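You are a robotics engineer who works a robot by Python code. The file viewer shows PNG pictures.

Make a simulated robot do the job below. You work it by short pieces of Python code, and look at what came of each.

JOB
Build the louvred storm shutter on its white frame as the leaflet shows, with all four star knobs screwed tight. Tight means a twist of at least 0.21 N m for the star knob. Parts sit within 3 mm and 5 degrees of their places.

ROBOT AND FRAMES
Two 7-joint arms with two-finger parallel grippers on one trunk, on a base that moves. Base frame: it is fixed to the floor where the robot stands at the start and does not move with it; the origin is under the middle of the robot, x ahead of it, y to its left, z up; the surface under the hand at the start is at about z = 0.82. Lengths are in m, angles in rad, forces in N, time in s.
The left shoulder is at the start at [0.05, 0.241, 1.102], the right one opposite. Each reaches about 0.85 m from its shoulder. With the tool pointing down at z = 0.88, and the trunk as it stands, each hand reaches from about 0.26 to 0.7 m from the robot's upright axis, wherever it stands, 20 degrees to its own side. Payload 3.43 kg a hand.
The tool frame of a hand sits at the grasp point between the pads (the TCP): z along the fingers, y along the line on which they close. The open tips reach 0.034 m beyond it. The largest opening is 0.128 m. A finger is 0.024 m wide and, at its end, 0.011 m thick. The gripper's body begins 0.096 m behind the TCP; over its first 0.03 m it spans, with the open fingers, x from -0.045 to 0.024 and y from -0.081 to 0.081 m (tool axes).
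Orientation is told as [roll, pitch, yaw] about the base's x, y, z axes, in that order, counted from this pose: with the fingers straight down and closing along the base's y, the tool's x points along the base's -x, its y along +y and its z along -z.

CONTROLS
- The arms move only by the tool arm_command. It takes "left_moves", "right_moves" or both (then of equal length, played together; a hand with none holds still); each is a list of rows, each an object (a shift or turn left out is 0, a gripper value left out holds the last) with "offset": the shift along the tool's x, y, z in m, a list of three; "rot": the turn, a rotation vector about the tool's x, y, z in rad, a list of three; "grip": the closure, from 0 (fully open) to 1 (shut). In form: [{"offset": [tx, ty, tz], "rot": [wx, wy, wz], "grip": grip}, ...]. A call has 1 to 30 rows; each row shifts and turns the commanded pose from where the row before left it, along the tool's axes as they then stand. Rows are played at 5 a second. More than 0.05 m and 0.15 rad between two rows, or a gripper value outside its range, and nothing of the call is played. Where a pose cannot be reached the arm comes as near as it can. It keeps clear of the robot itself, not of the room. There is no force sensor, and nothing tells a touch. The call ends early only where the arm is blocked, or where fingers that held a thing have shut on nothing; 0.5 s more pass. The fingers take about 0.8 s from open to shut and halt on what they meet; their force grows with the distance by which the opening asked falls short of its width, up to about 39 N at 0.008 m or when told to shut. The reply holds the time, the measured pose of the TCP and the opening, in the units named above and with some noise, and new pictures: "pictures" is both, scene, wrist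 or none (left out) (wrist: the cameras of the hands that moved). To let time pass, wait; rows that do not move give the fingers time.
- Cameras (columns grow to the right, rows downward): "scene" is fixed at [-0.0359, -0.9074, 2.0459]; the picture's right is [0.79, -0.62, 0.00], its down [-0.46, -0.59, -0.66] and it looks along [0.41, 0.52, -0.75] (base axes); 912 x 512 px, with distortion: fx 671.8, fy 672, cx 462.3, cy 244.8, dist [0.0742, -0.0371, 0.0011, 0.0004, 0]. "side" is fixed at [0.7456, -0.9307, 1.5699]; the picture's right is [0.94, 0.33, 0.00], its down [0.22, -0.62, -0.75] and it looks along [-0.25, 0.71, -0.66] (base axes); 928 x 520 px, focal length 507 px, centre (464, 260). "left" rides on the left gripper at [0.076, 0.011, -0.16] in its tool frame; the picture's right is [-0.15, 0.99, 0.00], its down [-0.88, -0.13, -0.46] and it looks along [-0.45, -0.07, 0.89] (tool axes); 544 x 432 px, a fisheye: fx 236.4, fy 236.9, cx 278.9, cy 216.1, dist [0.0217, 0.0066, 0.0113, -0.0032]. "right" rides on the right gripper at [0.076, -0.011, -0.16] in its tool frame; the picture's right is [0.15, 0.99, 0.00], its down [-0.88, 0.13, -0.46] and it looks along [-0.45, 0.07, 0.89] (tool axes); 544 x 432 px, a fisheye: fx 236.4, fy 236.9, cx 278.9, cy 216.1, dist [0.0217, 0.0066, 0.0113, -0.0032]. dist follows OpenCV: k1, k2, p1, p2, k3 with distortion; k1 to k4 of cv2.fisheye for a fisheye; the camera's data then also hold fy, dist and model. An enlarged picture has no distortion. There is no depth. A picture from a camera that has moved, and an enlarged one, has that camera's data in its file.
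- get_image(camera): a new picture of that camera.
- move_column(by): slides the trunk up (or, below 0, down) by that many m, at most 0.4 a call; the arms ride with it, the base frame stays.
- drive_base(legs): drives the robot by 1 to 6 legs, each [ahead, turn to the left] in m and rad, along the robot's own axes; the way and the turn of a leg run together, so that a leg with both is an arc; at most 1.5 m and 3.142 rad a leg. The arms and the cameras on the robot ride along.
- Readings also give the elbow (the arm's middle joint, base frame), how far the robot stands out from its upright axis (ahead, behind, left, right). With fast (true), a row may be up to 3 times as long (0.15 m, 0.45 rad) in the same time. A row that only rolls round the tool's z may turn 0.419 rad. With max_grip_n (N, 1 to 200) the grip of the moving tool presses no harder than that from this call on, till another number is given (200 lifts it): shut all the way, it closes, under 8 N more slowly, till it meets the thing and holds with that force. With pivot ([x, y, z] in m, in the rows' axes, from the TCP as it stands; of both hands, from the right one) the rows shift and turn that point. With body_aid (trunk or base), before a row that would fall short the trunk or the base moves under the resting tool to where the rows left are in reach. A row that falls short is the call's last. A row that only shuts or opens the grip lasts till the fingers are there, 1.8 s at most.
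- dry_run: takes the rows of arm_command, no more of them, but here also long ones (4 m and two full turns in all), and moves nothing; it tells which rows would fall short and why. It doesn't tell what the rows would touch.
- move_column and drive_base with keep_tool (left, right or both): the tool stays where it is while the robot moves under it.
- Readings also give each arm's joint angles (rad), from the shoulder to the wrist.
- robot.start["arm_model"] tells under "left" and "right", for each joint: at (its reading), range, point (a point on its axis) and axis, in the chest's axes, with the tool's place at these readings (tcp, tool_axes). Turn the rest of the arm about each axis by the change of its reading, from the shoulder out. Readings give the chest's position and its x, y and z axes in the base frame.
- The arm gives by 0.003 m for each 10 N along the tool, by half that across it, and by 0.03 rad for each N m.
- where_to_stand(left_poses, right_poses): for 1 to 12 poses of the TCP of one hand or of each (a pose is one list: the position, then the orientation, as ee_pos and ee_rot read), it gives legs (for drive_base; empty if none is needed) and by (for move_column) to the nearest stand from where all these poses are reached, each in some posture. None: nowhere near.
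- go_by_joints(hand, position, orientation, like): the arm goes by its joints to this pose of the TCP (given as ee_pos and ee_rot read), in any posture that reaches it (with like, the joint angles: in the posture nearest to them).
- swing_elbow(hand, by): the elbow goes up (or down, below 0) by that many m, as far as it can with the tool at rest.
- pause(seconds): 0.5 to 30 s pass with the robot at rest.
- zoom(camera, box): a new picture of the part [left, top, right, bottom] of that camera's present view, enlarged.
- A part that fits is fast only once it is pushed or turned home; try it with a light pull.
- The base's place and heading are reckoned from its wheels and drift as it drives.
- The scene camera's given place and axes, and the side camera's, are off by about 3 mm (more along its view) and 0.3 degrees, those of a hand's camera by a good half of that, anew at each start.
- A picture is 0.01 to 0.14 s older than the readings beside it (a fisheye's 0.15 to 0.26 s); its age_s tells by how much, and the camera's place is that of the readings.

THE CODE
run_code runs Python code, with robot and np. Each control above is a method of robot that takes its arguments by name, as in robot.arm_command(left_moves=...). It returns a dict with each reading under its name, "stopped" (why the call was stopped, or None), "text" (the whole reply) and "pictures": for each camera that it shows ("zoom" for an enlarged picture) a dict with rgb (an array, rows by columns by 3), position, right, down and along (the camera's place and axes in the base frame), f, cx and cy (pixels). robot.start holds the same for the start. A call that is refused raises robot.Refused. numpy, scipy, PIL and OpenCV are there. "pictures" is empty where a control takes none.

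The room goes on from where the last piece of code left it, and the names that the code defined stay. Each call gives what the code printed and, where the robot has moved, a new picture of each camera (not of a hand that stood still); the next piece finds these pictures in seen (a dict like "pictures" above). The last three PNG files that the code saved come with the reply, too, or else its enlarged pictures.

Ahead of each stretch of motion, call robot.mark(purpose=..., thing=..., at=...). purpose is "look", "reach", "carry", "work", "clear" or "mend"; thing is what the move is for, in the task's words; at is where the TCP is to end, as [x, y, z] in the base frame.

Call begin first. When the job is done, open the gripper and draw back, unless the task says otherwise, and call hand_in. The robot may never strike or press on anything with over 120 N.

Request:
begin()

```text
The code runs in /workdir/runs/start0.
time: 0.0
left_ee_pos: [0.3702, 0.0434, 1.0683]
left_ee_rot: [0.0, 0.001, 0.001]
left_opening: 0.128
left_joint angles: [1.78, 0.291, -1.148, 1.726, -1.272, 2.004, -1.597]
left_elbow: [0.3426, 0.3117, 1.1714]
right_ee_pos: [0.3799, -0.3363, 1.1396]
right_ee_rot: [0.001, 0.0, 0.0]
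right_opening: 0.1279
right_joint angles: [-0.194, 2.353, 0.557, 1.663, -0.775, 1.712, -2.684]
right_elbow: [0.1093, -0.4546, 1.3193]
trunk travel left (down, up): [-0.273, 0.128]
robot x, y, heading: [0.0032, 0.0011, -0.004]
stands out: [0.427, 0.28, 0.376, 0.528]
chest position: [0.0008, 0.0005, 1.1027]
chest axes: [[1.0, 0.0, 0.0], [0.0, 1.0, 0.0], [0.0, 0.0, 1.0]]
at 0 s; pictures: scene, right, left, side
```

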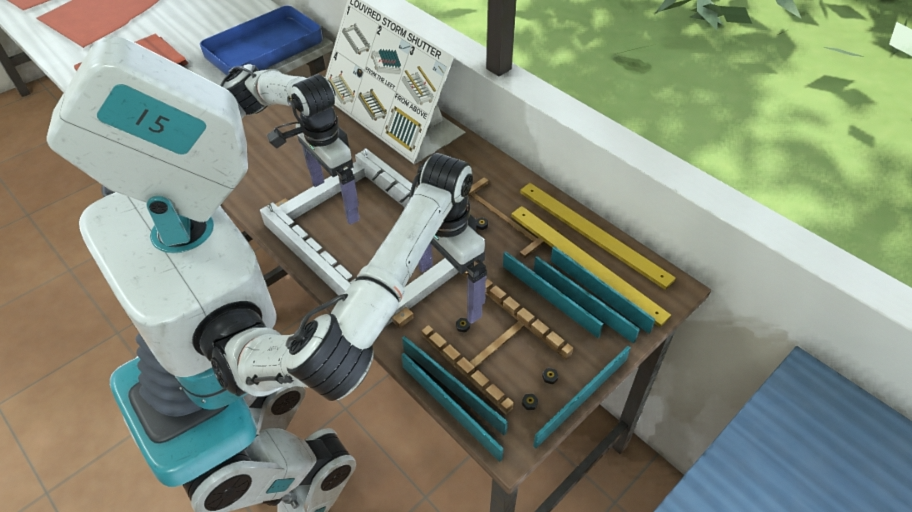

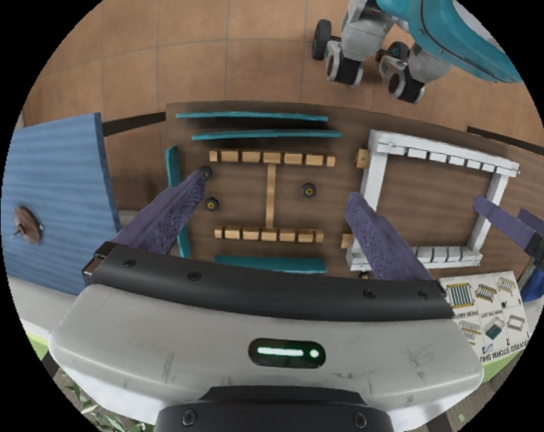

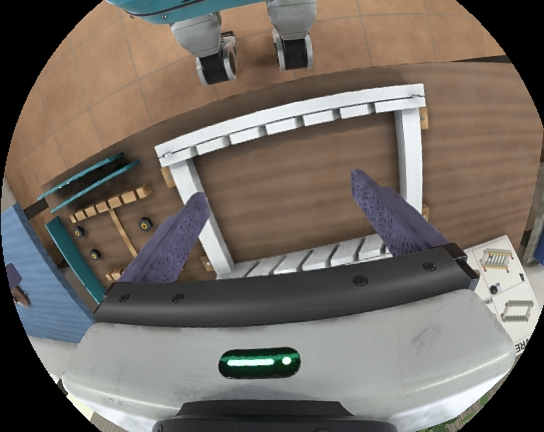

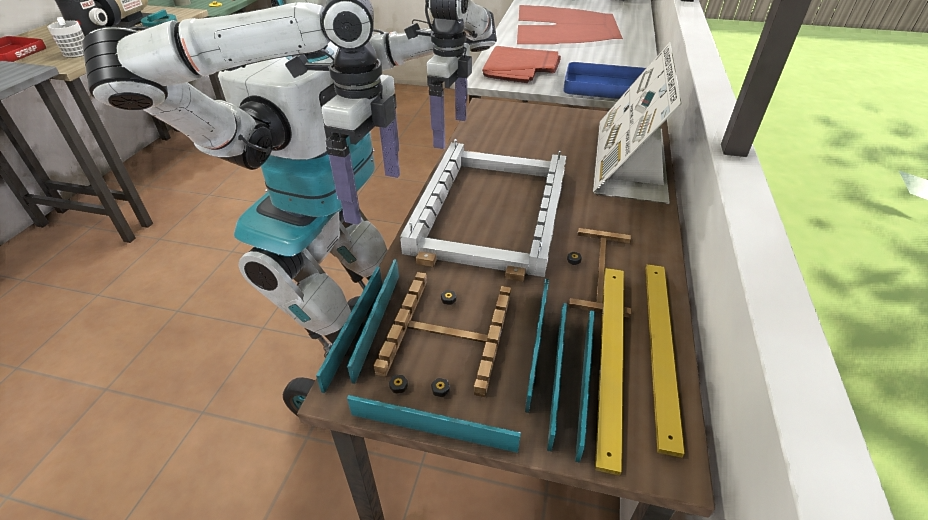

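```python
from PIL import Image
import cv2, json
print(robot.start.keys())
print(robot.start['arm_model'])
for k,v in robot.start['pictures'].items():
    print(k,{a:b for a,b in v.items() if a!='rgb'})
def save(p,name): Image.fromarray(p['rgb']).save(name)
def Z(cam,box,name):
    r=robot.zoom(camera=cam,box=box); p=r['pictures']['zoom']; save(p,name); return p
z1=Z('scene',[315,0,475,170],'a.png')
print({a:b for a,b in z1.items() if a!='rgb'}, z1['rgb'].shape)
z2=Z('scene',[250,130,450,330],'b.png')
z3=Z('side',[390,130,590,290],'c.png')
```

```text
dict_keys(['stopped', 'text', 'time', 'left_ee_pos', 'left_ee_rot', 'left_opening', 'left_joint angles', 'left_elbow', 'right_ee_pos', 'right_ee_rot', 'right_opening', 'right_joint angles', 'right_elbow', 'trunk travel left (down, up)', 'robot x, y, heading', 'stands out', 'chest position', 'chest axes', 'pictures', 'arm_model'])
{'left': {'at': [1.77971, 0.29147, -1.14773, 1.72613, -1.272, 2.00381, -1.59698], 'range': [[-1.15192, 2.96706], [-0.40143, 2.56563], [-2.56563, 2.56563], [0.03491, 2.51327], [-2.86234, 2.86234], [-2.00713, 2.00713], [-3.00197, 3.00197]], 'point': [[0.05, 0.1767, 0.0], [0.05, 0.2411, 0.0], [0.1371, 0.2679, 0.0185], [0.3439, 0.3128, 0.0707], [0.3653, 0.2286, 0.1163], [0.3702, 0.0435, 0.2019], [0.3702, 0.0435, 0.1469]], 'axis': [[0.0, -1.0, 0.0], [-0.2073, 0.0, 0.9783], [-0.937, -0.2874, -0.1986], [0.3045, -0.3932, -0.8676], [-0.0242, 0.9073, -0.4197], [0.9997, 0.0264, -0.0004], [0.0004, 0.0001, 1.0]], 'slides': [False, False, False, False, False, False, False], 'tcp': [0.3701, 0.0435, -0.0341], 'tool_axes': [[-1.0, -0.0002, 0.0004], [-0.0002, 1.0, -0.0001], [-0.0004, -0.0001, -1.0]]}, 'right': {'at': [-0.19356, 2.35183, 0.55728, 1.66382, -0.77562, 1.71147, -2.68449], 'range': [[-1.15192, 2.96706],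 [-0.40143, 2.56563], [-2.56563, 2.56563], [0.03491, 2.51327], [-2.86234, 2.86234], [-2.00713, 2.00713], [-3.00197, 3.00197]], 'point': [[0.05, -0.1768, 0.0], [0.05, -0.2412, 0.0], [0.0626, -0.3072, 0.0643], [0.1101, -0.4538, 0.2183], [0.1998, -0.4254, 0.2459], [0.381, -0.3363, 0.2745], [0.381, -0.3363, 0.2195]], 'axis': [[0.0, -1.0, 0.0], [-0.9813, 0.0, 0.1924], [0.1354, -0.7102, 0.6909], [-0.4031, 0.5975, 0.6932], [0.8886, 0.4368, 0.1403], [-0.4412, 0.8974, 0.0], [0.0001, 0.0, -1.0]], 'slides': [False, False, False, False, False, False, False], 'tcp': [0.3811, -0.3363, 0.0385], 'tool_axes': [[-1.0, 0.0002, -0.0001], [0.0002, 1.0, 0.0], [0.0001, 0.0, -1.0]]}}
scene {'position': array([-0.0359, -0.9074,  2.0459]), 'right': array([ 0.7879, -0.6158,  0.    ]), 'down': array([-0.4632, -0.5928, -0.6588]), 'along': array([ 0.4057,  0.5191, -0.7523]), 'f': 671.8, 'cx': 462.3, 'cy': 244.8, 'fy': 672.0, 'dist': array([ 0.0742, -0.0371,  0.0011,  0.0004,  0.    ]), 'model': 'radial', 'age_s': 0.098}
right {'position': array([ 0.3058, -0.3468,  1.3017]), 'right': array([-1.452e-01,  9.894e-01, -3.000e-04]), 'down': array([0.8807, 0.1293, 0.4557]), 'along': array([ 0.4509,  0.0659, -0.8902]), 'f': 236.4, 'cx': 278.9, 'cy': 216.1, 'fy': 236.9, 'dist': array([ 0.0217,  0.0066,  0.0113, -0.0032]), 'model': 'fisheye', 'age_s': 0.222}
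left {'position': array([0.2934, 0.0552, 1.2272]), 'right': array([1.466e-01, 9.892e-01, 5.000e-04]), 'down': array([ 0.8804, -0.1308,  0.4559]), 'along': array([ 0.4511, -0.0663, -0.89  ]), 'f': 236.4, 'cx': 278.9, 'cy': 216.1, 'fy': 236.9, 'dist': array([ 0.0217,  0.0066,  0.0113, -0.0032]), 'model': 'fisheye', 'age_s': 0.213}
side {'position': array([ 0.7456, -0.9307,  1.5699]), 'right': array([0.9441, 0.3295, 0.    ]), 'down': array([ 0.2172, -0.6223, -0.7521]), 'along': array([-0.2478,  0.7101, -0.6591]), 'f': 507.3, 'cx': 464.0, 'cy': 260.0, 'age_s': 0.071}
{'position': array([-0.0359, -0.9074,  2.0459]), 'right': array([ 0.7879, -0.6158,  0.    ]), 'down': array([-0.4632, -0.5928, -0.6588]), 'along': array([ 0.4057,  0.5191, -0.7523]), 'f': 2051.8, 'cx': 660.5, 'cy': 741.4, 'age_s': 0.098} (514, 912, 3)
at 0 s; pictures: a.png, b.png, c.png
```

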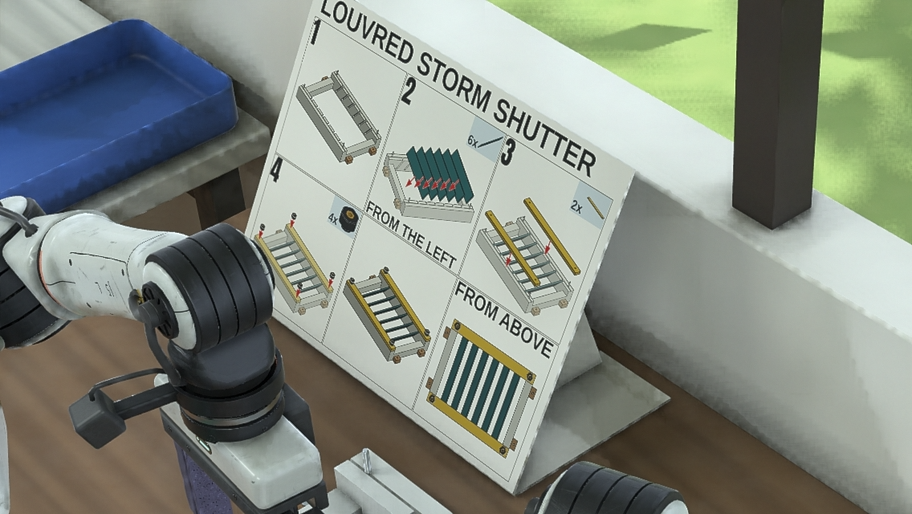

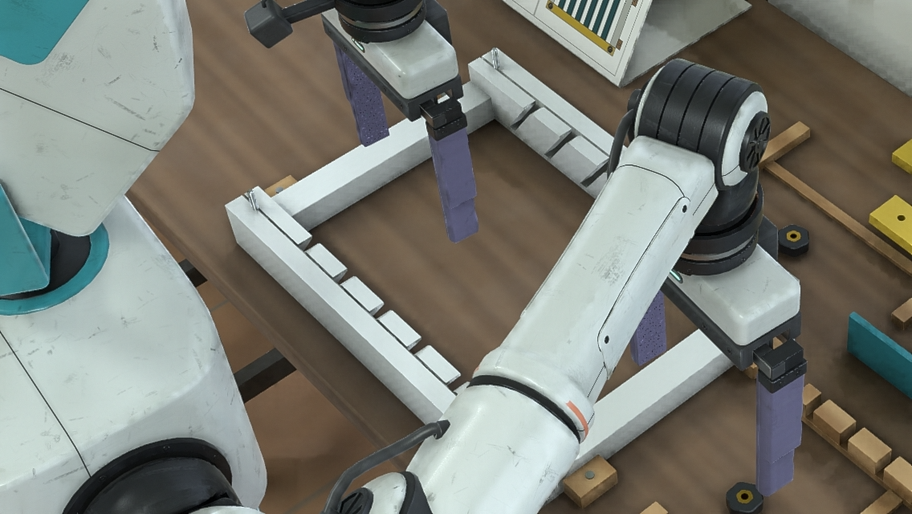

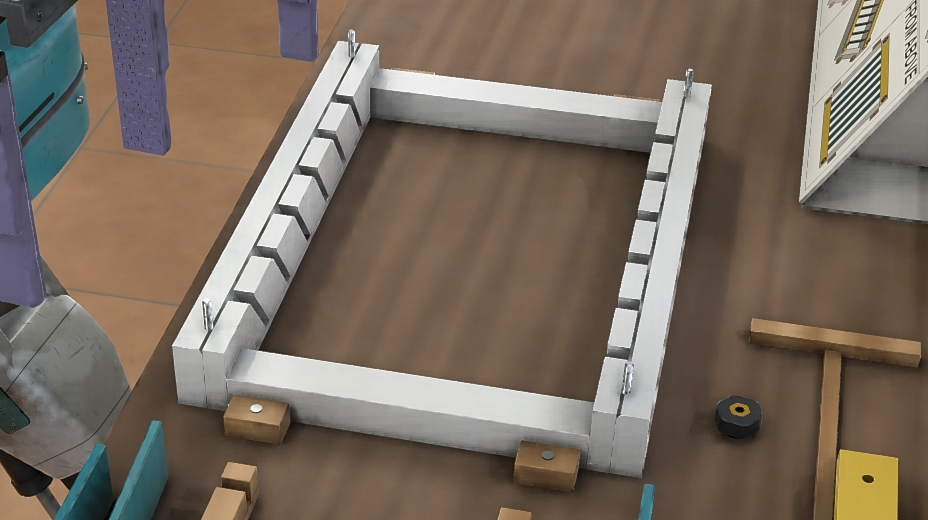

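```python
Z('scene',[360,20,450,85],'a.png')
Z('scene',[325,55,415,125],'b.png')
Z('scene',[375,55,460,155],'c.png')
```

```text
at 0 s; pictures: a.png, b.png, c.png
```

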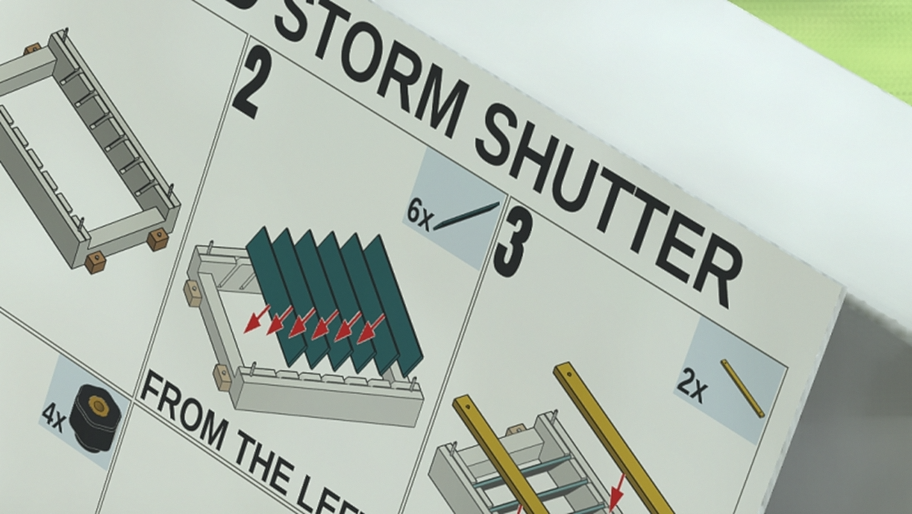

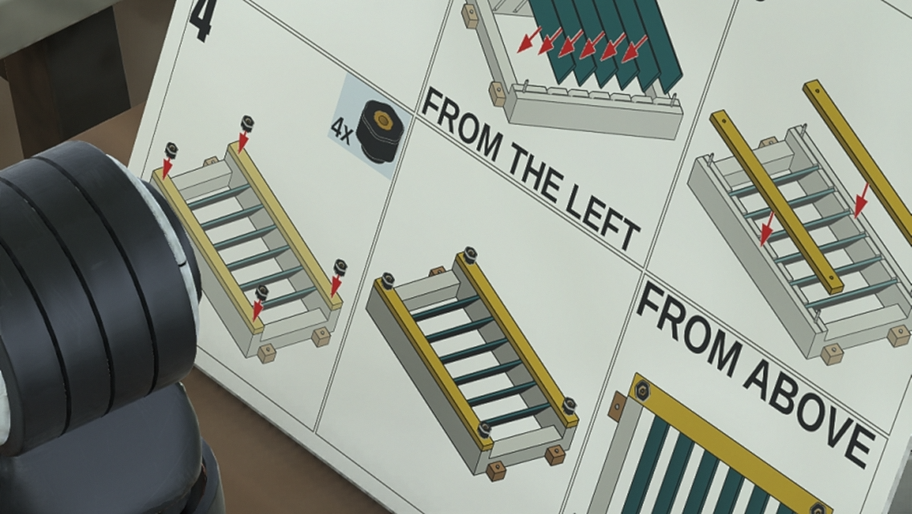

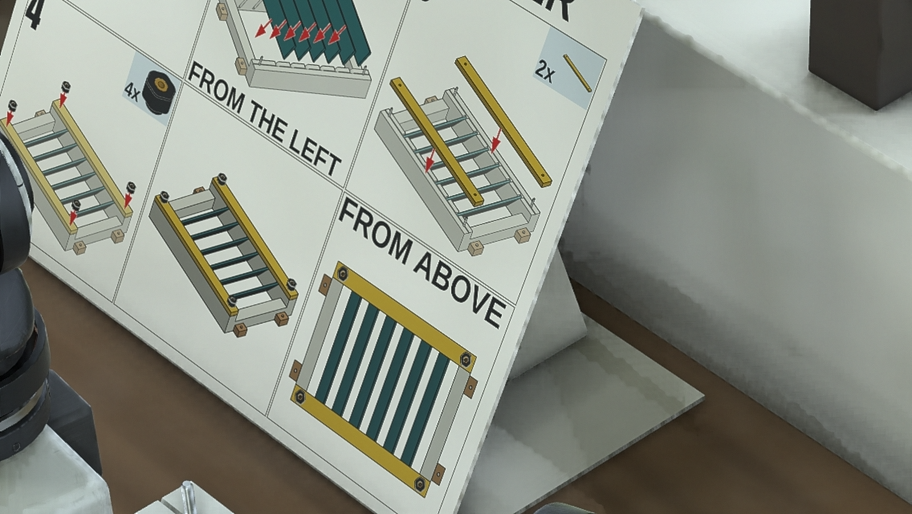

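```python
Z('side',[300,250,540,460],'a.png')
Z('side',[510,220,710,480],'b.png')
Z('scene',[390,170,700,470],'c.png')
```

```text
at 0 s; pictures: a.png, b.png, c.png
```

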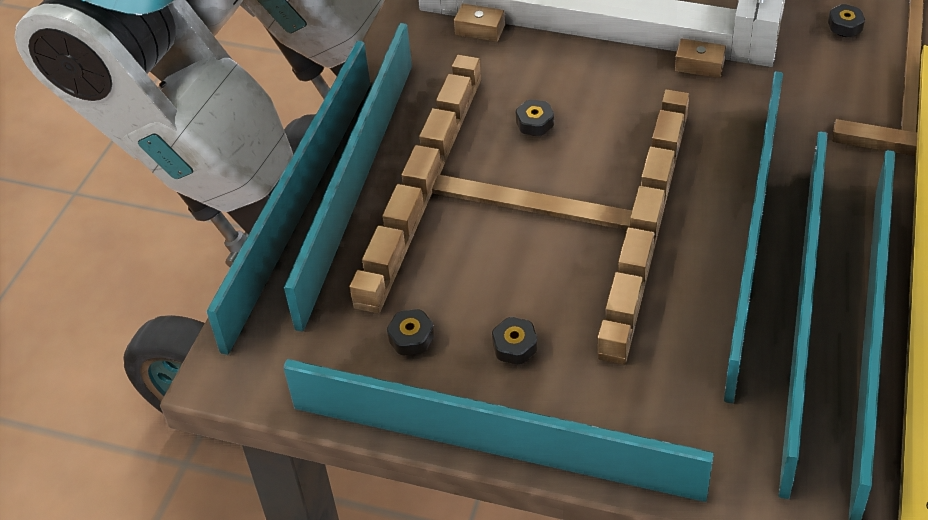

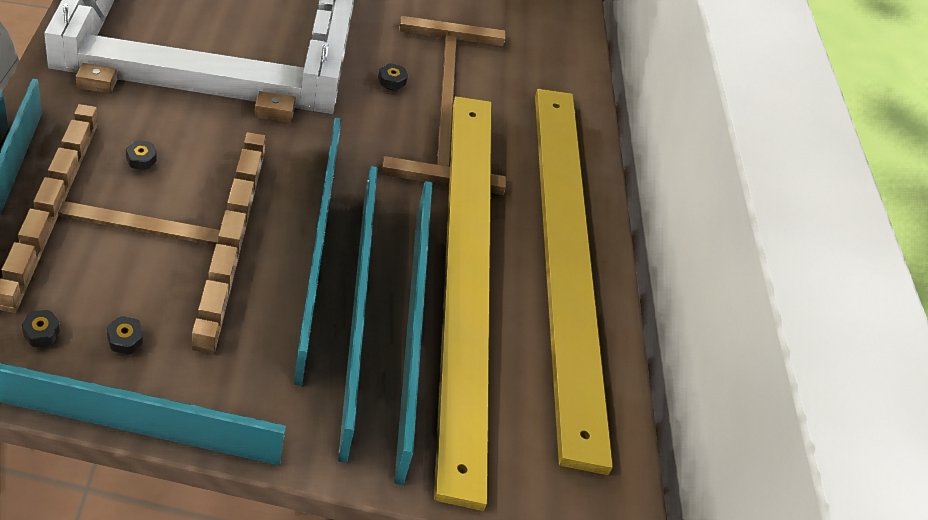

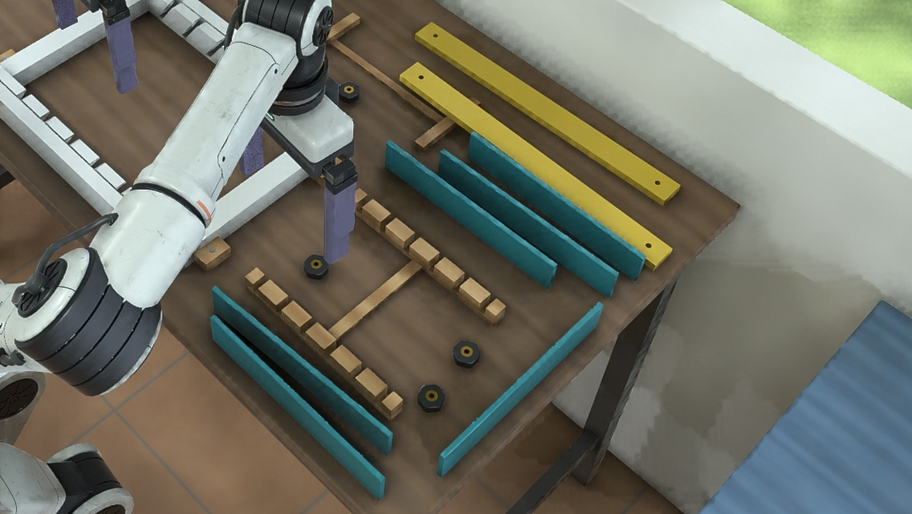

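```python
import os
from scipy.spatial.transform import Rotation as Rot
from scipy.optimize import least_squares
from PIL import ImageDraw
def camR(p): 
    M=np.array([p['right'],p['down'],p['along']],float).T
    u,s,vt=np.linalg.svd(M); return u@vt
def ray_c(p,uv):
    uv=np.asarray(uv,float).reshape(-1,1,2)
    K=np.array([[p['f'],0,p['cx']],[0,p.get('fy',p['f']),p['cy']],[0,0,1]])
    m=p.get('model')
    if m=='fisheye': xy=cv2.fisheye.undistortPoints(uv,K,np.array(p['dist'],float))
    elif m=='radial': xy=cv2.undistortPoints(uv,K,np.array(p['dist'],float))
    else: xy=(uv-[p['cx'],p['cy']])/p['f']
    xy=xy.reshape(-1,2); d=np.c_[xy,np.ones(len(xy))]
    return d/np.linalg.norm(d,axis=1)[:,None]
def proj_c(p,Xc):
    Xc=np.asarray(Xc,float).reshape(-1,3)
    K=np.array([[p['f'],0,p['cx']],[0,p.get('fy',p['f']),p['cy']],[0,0,1]])
    m=p.get('model')
    if m=='fisheye':
        r=np.hypot(Xc[:,0],Xc[:,1]); th=np.arctan2(r,Xc[:,2]); k=p['dist']
        td=th*(1+k[0]*th**2+k[1]*th**4+k[2]*th**6+k[3]*th**8)
        xy=Xc[:,:2]*(td/np.maximum(r,1e-9))[:,None]
        return xy*[K[0,0],K[1,1]]+[K[0,2],K[1,2]]
    if m=='radial':
        return cv2.projectPoints(Xc,np.zeros(3),np.zeros(3),K,np.array(p['dist'],float))[0].reshape(-1,2)
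    return Xc[:,:2]/Xc[:,2:]*p['f']+[p['cx'],p['cy']]
CAL={k:np.zeros(6) for k in ['scene','side','left','right']}
def pose(p,cal=None):
    c=(cal or CAL)[p['cam']]; R=camR(p)
    return np.array(p['position'])+R@c[:3], R@Rot.from_rotvec(c[3:]).as_matrix()
def proj(p,X,cal=None):
    o,R=pose(p,cal); return proj_c(p,(np.asarray(X,float).reshape(-1,3)-o)@R)
def ray(p,uv):
    o,R=pose(p); return o,ray_c(p,uv)@R.T
def onz(p,uv,z):
    o,d=ray(p,uv); return np.squeeze(o+d*((z-o[2])/d[:,2:]))
def tri(obs):
    A=np.zeros((3,3));b=np.zeros(3);L=[]
    for p,uv in obs:
        o,d=ray(p,uv);d=d[0];M=np.eye(3)-np.outer(d,d);A+=M;b+=M@o;L.append((o,M))
    X=np.linalg.solve(A,b); return X,[round(float(np.linalg.norm(M@(X-o)))*1000,1) for o,M in L]
P={}
for k,v in robot.start['pictures'].items():
    v=dict(v); v['cam']=k; P[k+'0']=v
def Z(cam,box,name):
    r=robot.zoom(camera=cam,box=[int(round(b)) for b in box]); p=dict(r['pictures']['zoom']); p['cam']=cam; P[name]=p; save(p,name+'.png'); return p
np.set_printoptions(precision=4,suppress=True,linewidth=160)
Z('side',[385,195,540,282],'s1')
Z('side',[425,130,580,217],'s2')
Z('side',[470,200,625,287],'s3')
```

```text
at 0 s; pictures: s1.png, s2.png, s3.png
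```

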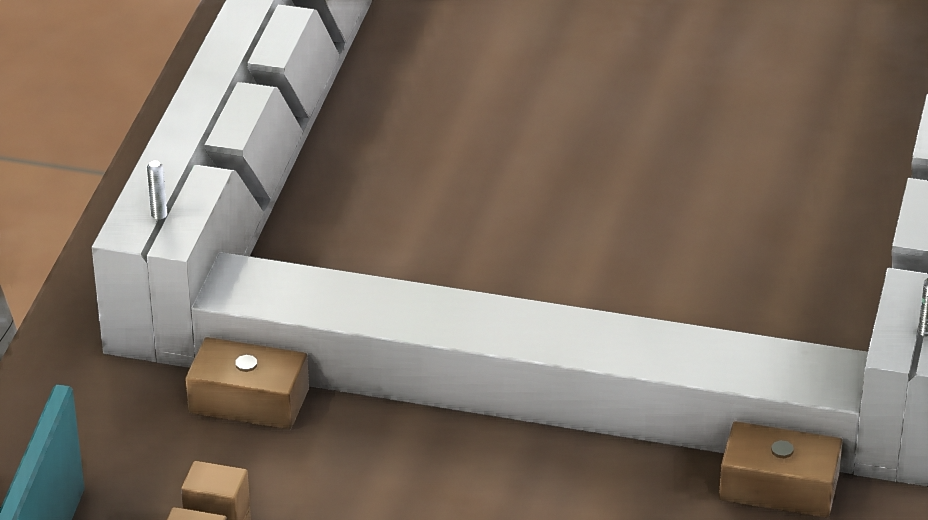

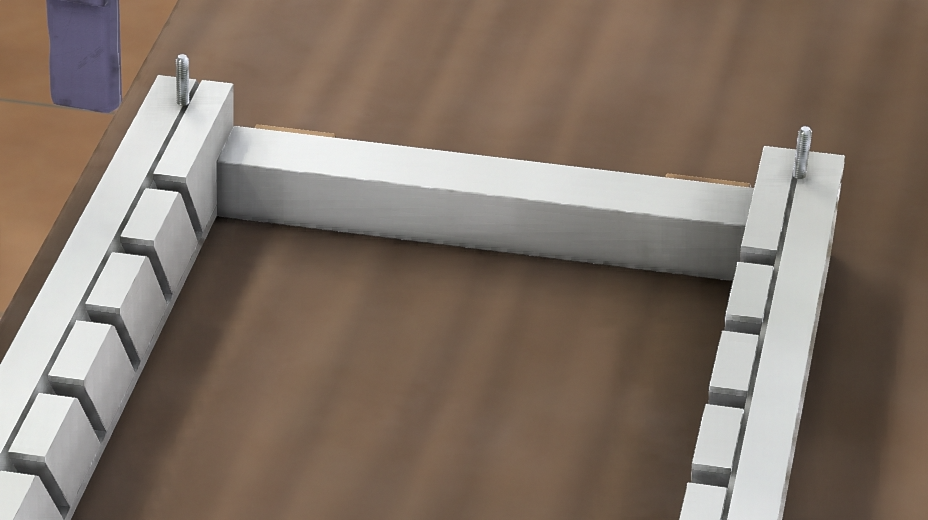

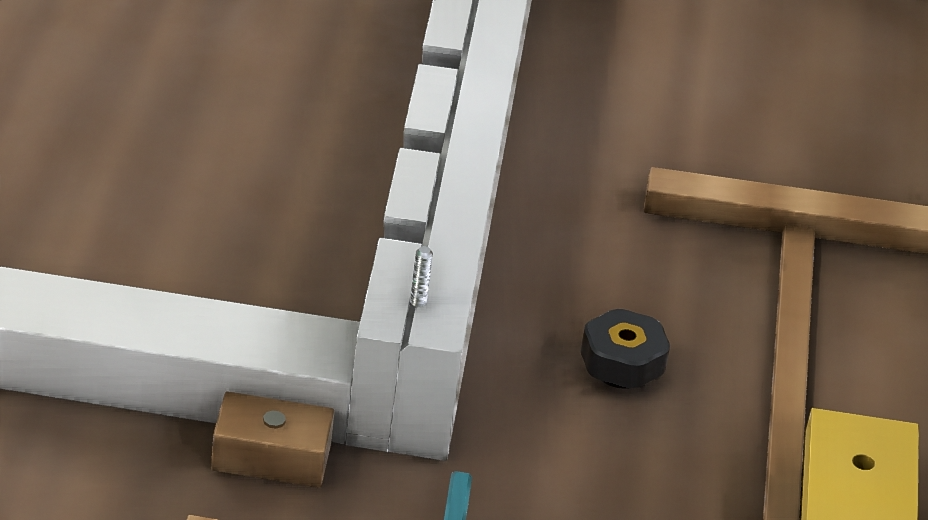

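```python
Z('scene',[250,142,402,228],'c1')
Z('left',[145,90,285,200],'l1')
Z('left',[300,60,440,170],'l2')
for k in ['l1','l2']: print({a:b for a,b in P[k].items() if a!='rgb'}, P[k]['rgb'].shape)
```

```text
{'position': array([0.2934, 0.0552, 1.2272]), 'right': array([0.1466, 0.9892, 0.0005]), 'down': array([ 0.8804, -0.1308,  0.4559]), 'along': array([ 0.4511, -0.0663, -0.89  ]), 'f': 747.8, 'cx': 522.6, 'cy': 543.0, 'age_s': 0.213, 'cam': 'left'} (544, 544, 3)
{'position': array([0.2934, 0.0552, 1.2272]), 'right': array([0.1466, 0.9892, 0.0005]), 'down': array([ 0.8804, -0.1308,  0.4559]), 'along': array([ 0.4511, -0.0663, -0.89  ]), 'f': 634.6, 'cx': -57.6, 'cy': 625.2, 'age_s': 0.213, 'cam': 'left'} (544, 544, 3)
at 0 s; pictures: c1.png, l1.png, l2.png
```

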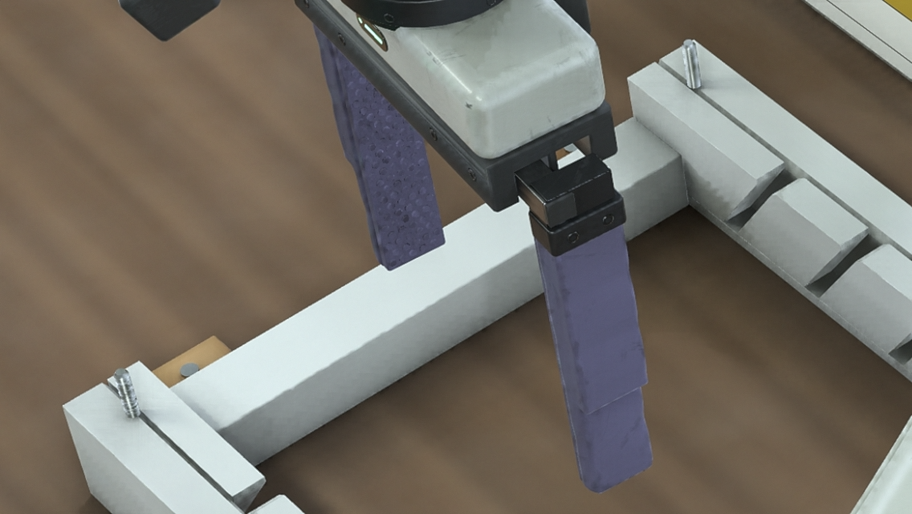

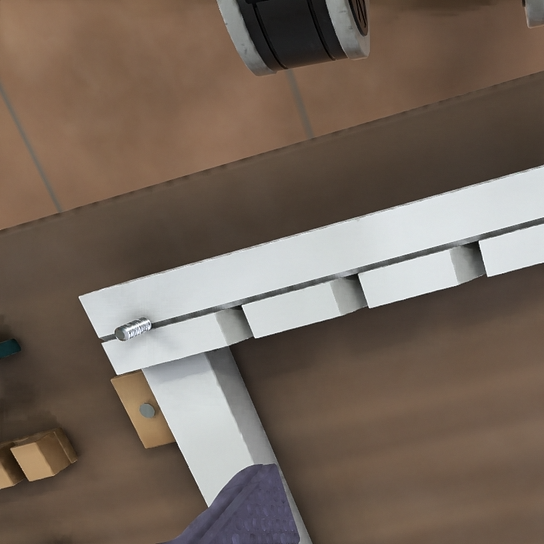

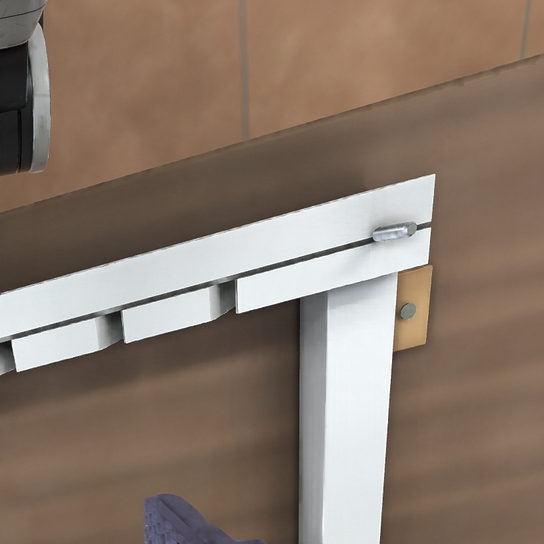

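```python
Z('right',[345,115,445,205],'r1')
Z('right',[160,100,280,220],'r2')
Z('right',[255,100,375,220],'r3')
```

```text
at 0 s; pictures: r1.png, r2.png, r3.png
```

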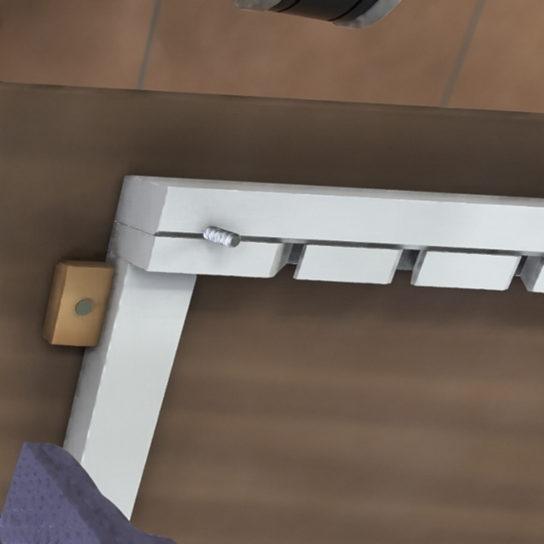

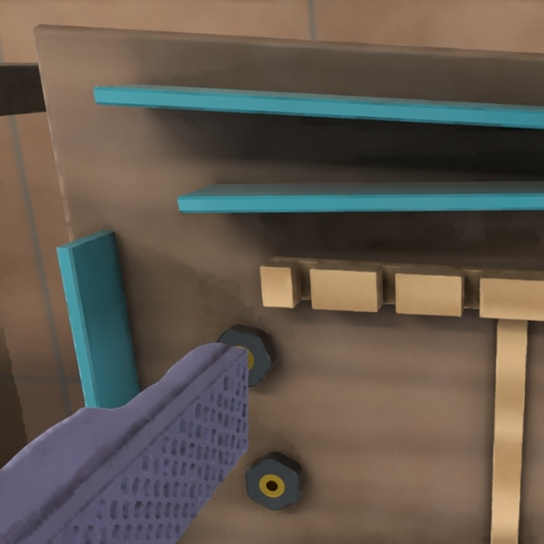

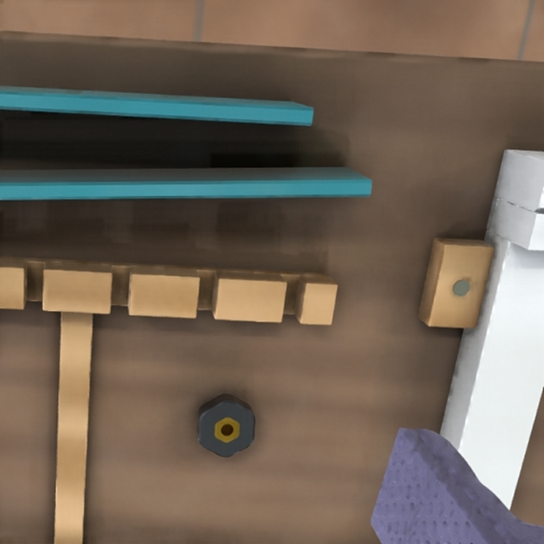

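```python
Z('scene',[380,295,532,381],'c2')
Z('scene',[450,365,630,467],'c3')
Z('scene',[540,275,700,365],'c4')
```

```text
at 0 s; pictures: c2.png, c3.png, c4.png
```

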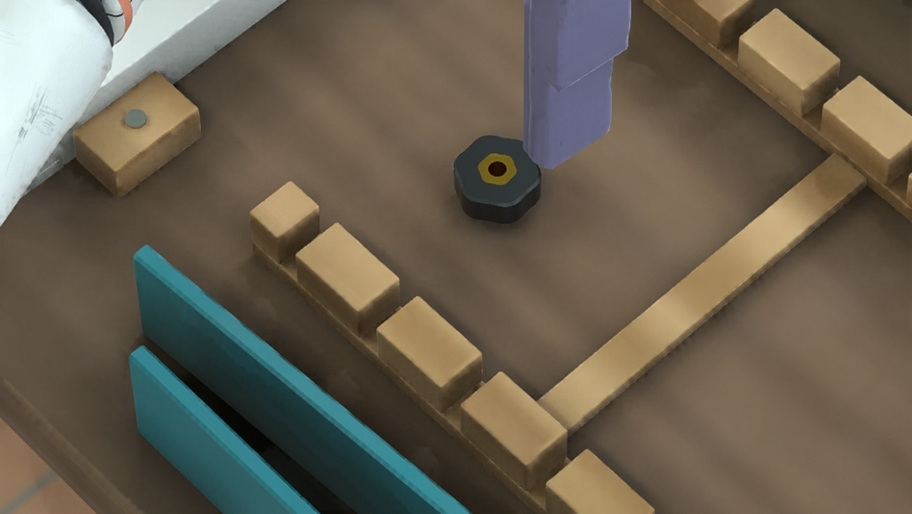

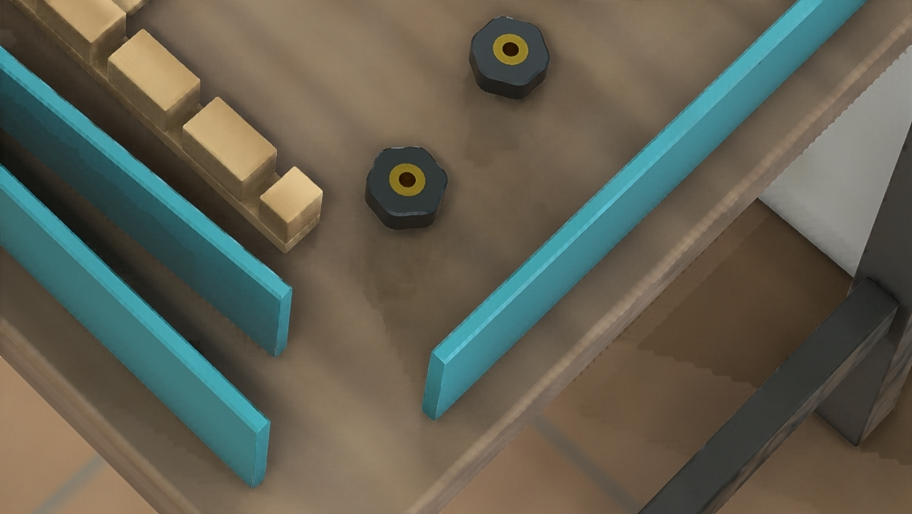

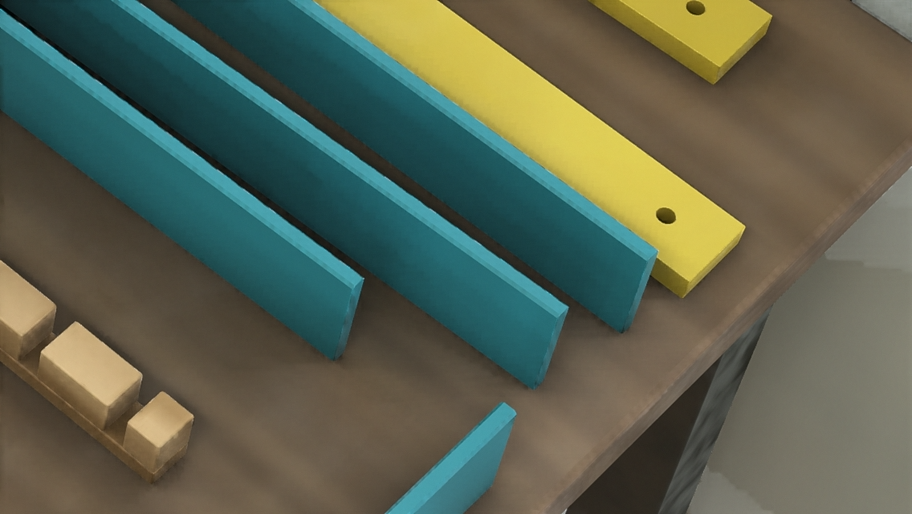

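```python
Z('side',[305,340,465,430],'s4')
Z('side',[340,250,500,340],'s5')
Z('side',[495,380,695,485],'s6')
```

```text
at 0 s; pictures: s4.png, s5.png, s6.png
```

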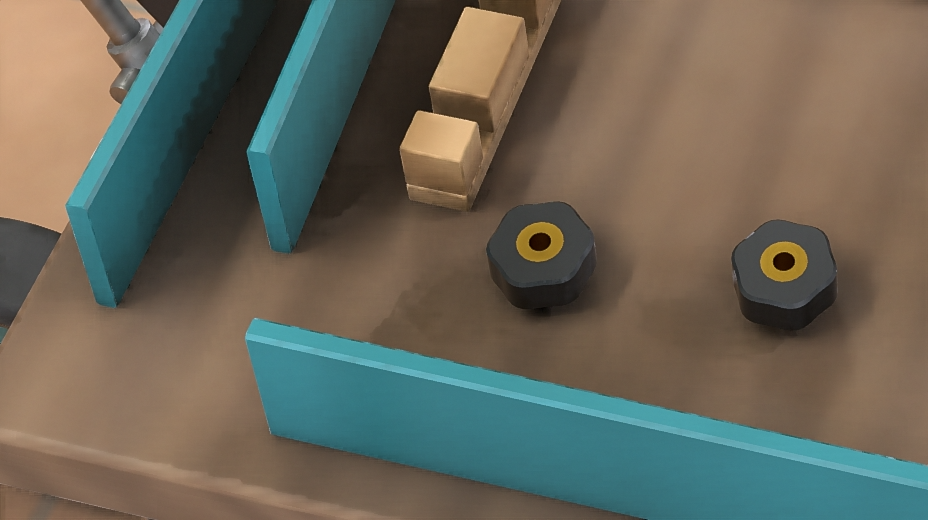

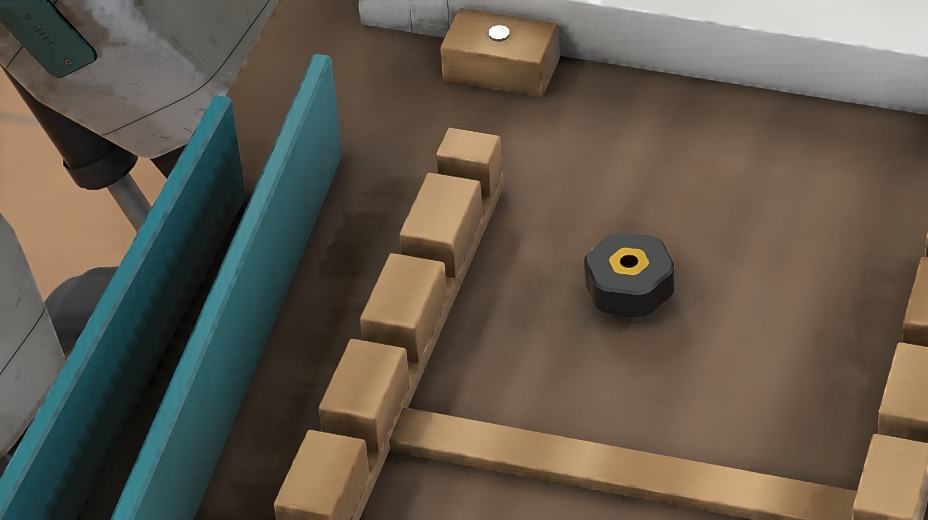

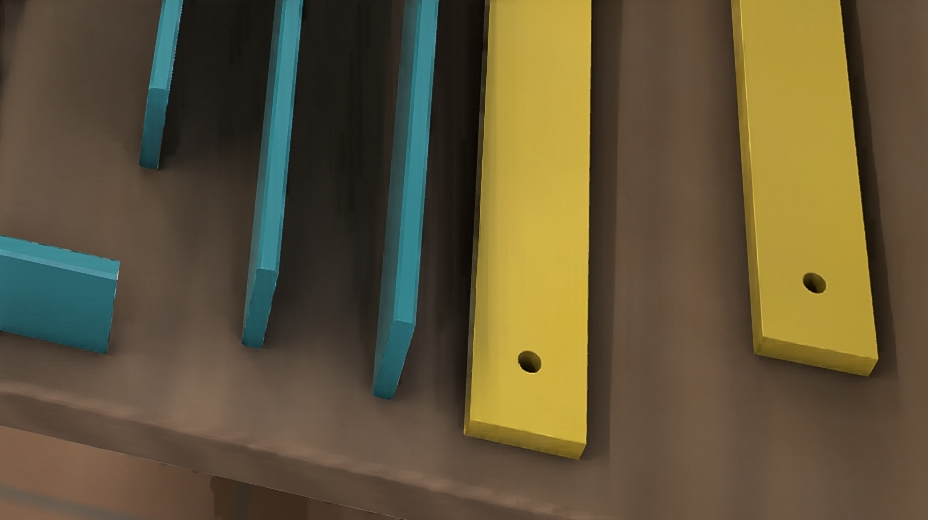

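```python
Z('side',[525,245,685,335],'s7')
Z('scene',[450,172,630,274],'c5')
Z('left',[200,215,400,300],'l3')
```

```text
at 0 s; pictures: s7.png, c5.png, l3.png
```

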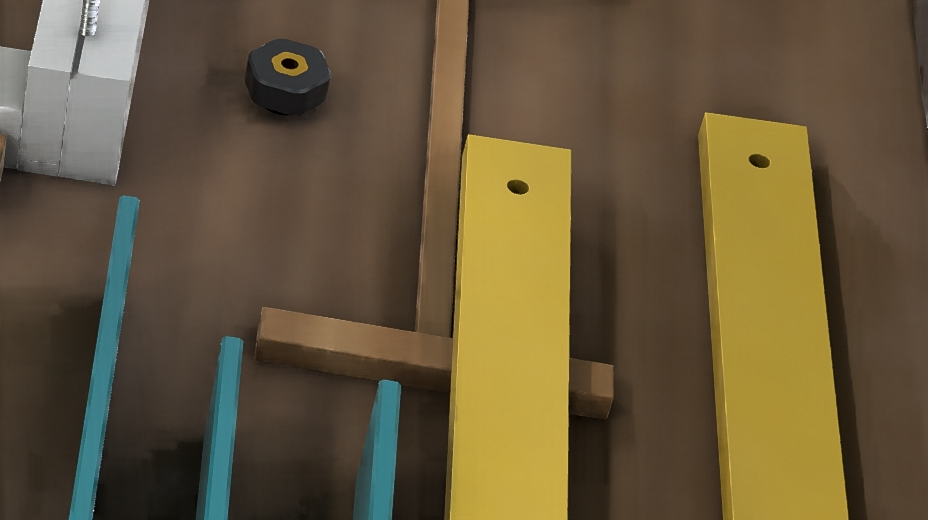

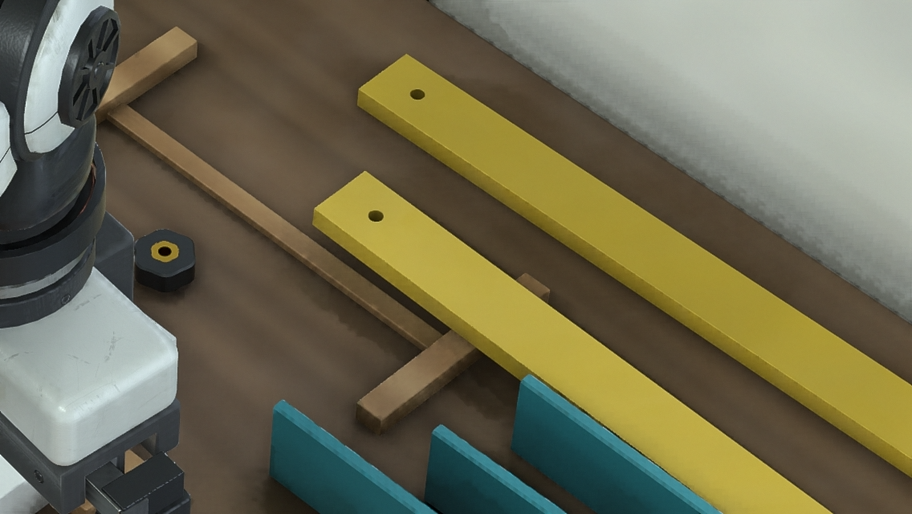

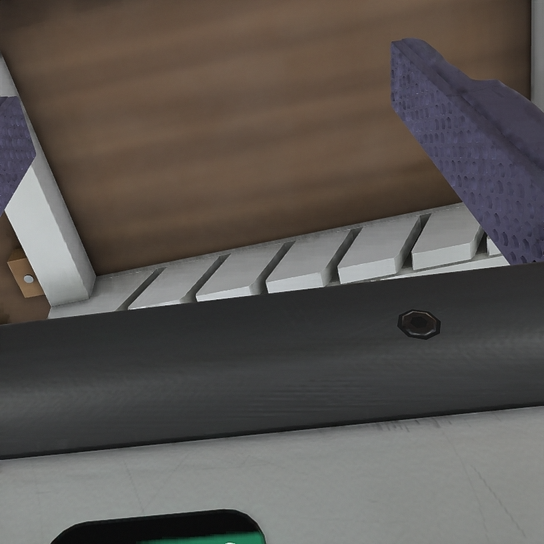

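```python
OBS={
'NRo':[('s1',93,247),('l1',79,296),('r1',168,186)],
'NRob':[('s1',104,352),('r1',125,176)],
'NRi':[('s1',189,262),('l1',117,375),('r1',148,270)],
'tNR':[('s1',155,163),('l1',121,333),('r1',235,240)],
'sc1':[('s1',246,362),('l1',147,409),('r1',84,307),('c2',136,118),('s5',499,32),('r3',461,287)],
'sc2':[('s1',782,449),('s3',274,419),('l3',28,279)],
'NLo':[('s2',158,75),('c1',63,405),('l2',435,174)],
'NLi':[('s2',233,84),('c1',140,361),('l2',429,264)],
'tNL':[('s2',182,56),('c1',121,372),('l2',411,228)],
'FLi':[('s2',764,146),('c1',628,78)],
'FLo':[('s2',845,155),('c1',696,40)],
'tFL':[('s2',805,128),('c1',689,43)],
'sc3':[('c1',189,370),('l2',408,311)],
'kA':[('s5',629,261),('c2',497,169),('r3',227,430)],
'kB':[('s4',540,242),('c3',407,180)],
'kC':[('s4',784,261),('c3',510.5,49),('r2',272,486)],
'kD':[('s3',627,335),('s7',290,64),('c5',165,251)],
'b1L':[('s7',518,187),('c5',376,216)],
'b2L':[('s7',759.5,161),('c5',417.5,94.5)],
'b1R':[('s6',530,362),('c4',666,216)],
'b2R':[('s6',814.5,283),('c4',695,8)],
'A_R':[('s4',77,205),('c3',263,425),('r2',94,95)],
'A_L':[('s5',222,97),('c2',136,349),('r3',313,116)],
'B_R':[('s4',258,151),('c3',285,289),('r2',178,205)],
'B_L':[('s5',322,55),('c2',141,249),('r3',372,187)],
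'C_N':[('s4',250,326),('c3',437,356),('r2',65,248)],
'C_F':[('s6',119,268),('c4',511,407)],
'D_R':[('s6',157,89),('c4',357,282)],
'D_L':[('s7',129,197),('c5',279,403)],
'E_R':[('s6',267,269),('c4',562,311)],
'E_L':[('s7',232,338),('c5',438,428)],
'F_R':[('s6',404,321),('c4',652,253)],
'F_L':[('s7',390,381),('c5',526,377)],
}
def bundle(OBS,verbose=True):
    names=list(OBS); cams=list(CAL)
    X0=np.array([tri([(P[a],(u,v)) for a,u,v in OBS[n]])[0] for n in names])
    sig={'scene':np.array([.003,.003,.006,.005,.005,.005]),'side':np.array([.003,.003,.006,.005,.005,.005]),'left':np.array([.0018,.0018,.003,.003,.003,.003]),'right':np.array([.0018,.0018,.003,.003,.003,.003])}
    def f(x):
        cal={c:x[6*i:6*i+6] for i,c in enumerate(cams)}; X=x[24:].reshape(-1,3); r=[]
        for n,Xi in zip(names,X):
            for a,u,v in OBS[n]: r+=list((proj(P[a],Xi,cal)[0]-[u,v])/1.0)
        for c in cams: r+=list(cal[c]/sig[c])
        return np.array(r)
    s=least_squares(f,np.r_[np.concatenate([CAL[c] for c in cams]),X0.ravel()],loss='soft_l1',f_scale=2,x_scale=1e-3)
    for i,c in enumerate(cams): CAL[c]=s.x[6*i:6*i+6]; print(c,CAL[c]*1000)
    X=dict(zip(names,s.x[24:].reshape(-1,3)))
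    if verbose:
        for n in names: print(n,X[n],[np.round(proj(P[a],X[n])[0]-[u,v],1).tolist() for a,u,v in OBS[n]])
    return X
X=bundle(OBS)
for a,b in [('A_R','A_L'),('B_R','B_L'),('C_N','C_F'),('D_R','D_L'),('E_R','E_L'),('F_R','F_L'),('b1L','b1R'),('b2L','b2R'),('tNR','tNL'),('tNL','tFL'),('NLi','FLi'),('NLo','FLo'),('NLo','NRo')]: print(a,b,np.linalg.norm(X[a]-X[b]))
```

```text
scene [-0.8165  1.1969  1.0922 -2.4136 -0.1665  1.2524]
side [-1.3645 -0.5713 -3.4147  0.0561 -2.5891  0.2196]
left [ 0.3481  0.9716  1.7449 -0.1065  0.6588 -1.0803]
right [ 0.129  -0.2382 -0.6929  0.7585  1.1066 -0.8883]
NRo [ 0.3203 -0.1517  0.8729] [[-0.2, 0.2], [-0.1, 0.0], [0.3, 0.2]]
NRob [ 0.3205 -0.1518  0.8222] [[0.3, -0.2], [-0.3, -0.4]]
NRi [ 0.3571 -0.1481  0.8731] [[-0.9, -0.4], [0.6, -0.3], [-0.7, 1.0]]
tNR [ 0.3359 -0.126   0.8971] [[0.1, 0.6], [-0.3, 0.4], [0.8, -0.2]]
sc1 [ 0.3828 -0.1589  0.8404] [[0.1, 0.1], [-0.1, 0.4], [-0.3, -0.3], [0.1, -0.3], [-0.2, 0.3], [0.9, -0.1]]
sc2 [ 0.5824 -0.1398  0.8404] [[0.1, -0.1], [0.0, 0.0], [-0.2, -0.3]]
NLo [0.2771 0.2867 0.8727] [[0.0, -0.3], [0.1, 0.4], [0.2, 0.2]]
NLi [0.3138 0.2911 0.8721] [[0.6, -0.1], [-0.3, -0.4], [-0.8, -0.6]]
tNL [0.2974 0.2645 0.897 ] [[-0.7, 0.2], [0.1, 0.0], [0.4, 0.5]]
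FLi [0.5635 0.3148 0.8728] [[0.2, -0.2], [-0.0, 0.3]]
FLo [0.6003 0.317  0.8737] [[-0.1, 0.1], [0.0, -0.1]]
tFL [0.5838 0.2923 0.8975] [[-0.0, 0.1], [0.0, -0.1]]
sc3 [0.3372 0.3062 0.8399] [[0.3, 0.0], [0.2, -0.3]]
kA [ 0.4728 -0.2566  0.8391] [[-0.2, 0.2], [0.3, -0.3], [0.3, -0.4]]
kB [ 0.4648 -0.4817  0.8388] [[-0.2, 0.3], [-0.1, -0.5]]
kC [ 0.5361 -0.464   0.8391] [[-0.0, 0.2], [-0.3, -0.3], [-0.2, -0.0]]
kD [ 0.6936 -0.0505  0.839 ] [[0.4, -0.1], [-0.3, -0.2], [0.0, 0.4]]
b1L [ 0.7839 -0.102   0.848 ] [[0.0, -0.0], [0.0, 0.1]]
b2L [ 0.8678 -0.0407  0.8328] [[0.0, -0.0], [-0.0, 0.1]]
b1R [ 0.8253 -0.4926  0.8338] [[-0.2, 0.2], [-0.1, -0.3]]
b2R [ 0.9132 -0.4311  0.8327] [[-0.0, 0.1], [-0.0, -0.1]]
A_R [ 0.3454 -0.5339  0.8709] [[-0.8, 0.2], [0.1, -0.4], [0.5, 0.4]]
A_L [ 0.3178 -0.2561  0.8706] [[0.5, -0.3], [0.0, 0.2], [-0.3, -0.3]]
B_R [ 0.3856 -0.4995  0.8713] [[0.3, -1.1], [0.9, 1.8], [0.5, 0.2]]
B_L [ 0.3419 -0.2239  0.8707] [[0.1, 0.1], [-0.7, -0.2], [-0.7, 0.2]]
C_N [ 0.4126 -0.5528  0.8702] [[0.7, -0.1], [-0.5, 0.2], [-0.8, -0.3]]
C_F [ 0.6911 -0.5269  0.8717] [[-0.7, 1.0], [-0.4, -1.5]]
D_R [ 0.6867 -0.4555  0.8708] [[0.5, -0.8], [0.2, 1.0]]
D_L [ 0.6556 -0.1783  0.871 ] [[-0.1, 0.1], [-0.0, -0.2]]
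E_R [ 0.7366 -0.5103  0.8707] [[0.0, -0.1], [0.0, 0.1]]
E_L [ 0.7023 -0.2341  0.8714] [[-0.1, 0.1], [-0.0, -0.2]]
F_R [ 0.7817 -0.5137  0.871 ] [[0.4, -0.6], [0.2, 0.8]]
F_L [ 0.7545 -0.2364  0.8714] [[-0.1, 0.1], [-0.0, -0.1]]
A_R A_L 0.2791686430290459
B_R B_L 0.27899641564489036
C_N C_F 0.2797858822945532
D_R D_L 0.27895412720527707
E_R E_L 0.27829360286807797
F_R F_L 0.2786268831855369
b1L b1R 0.39297608294754643
b2L b2R 0.3929732222000078
tNR tNL 0.392370868719685
tNL tFL 0.2877678423486028
NLi FLi 0.25086844609954145
NLo FLo 0.32454799451551586
NLo NRo 0.440501486221979
at 0 s; pictures: none, as the robot has not moved
```

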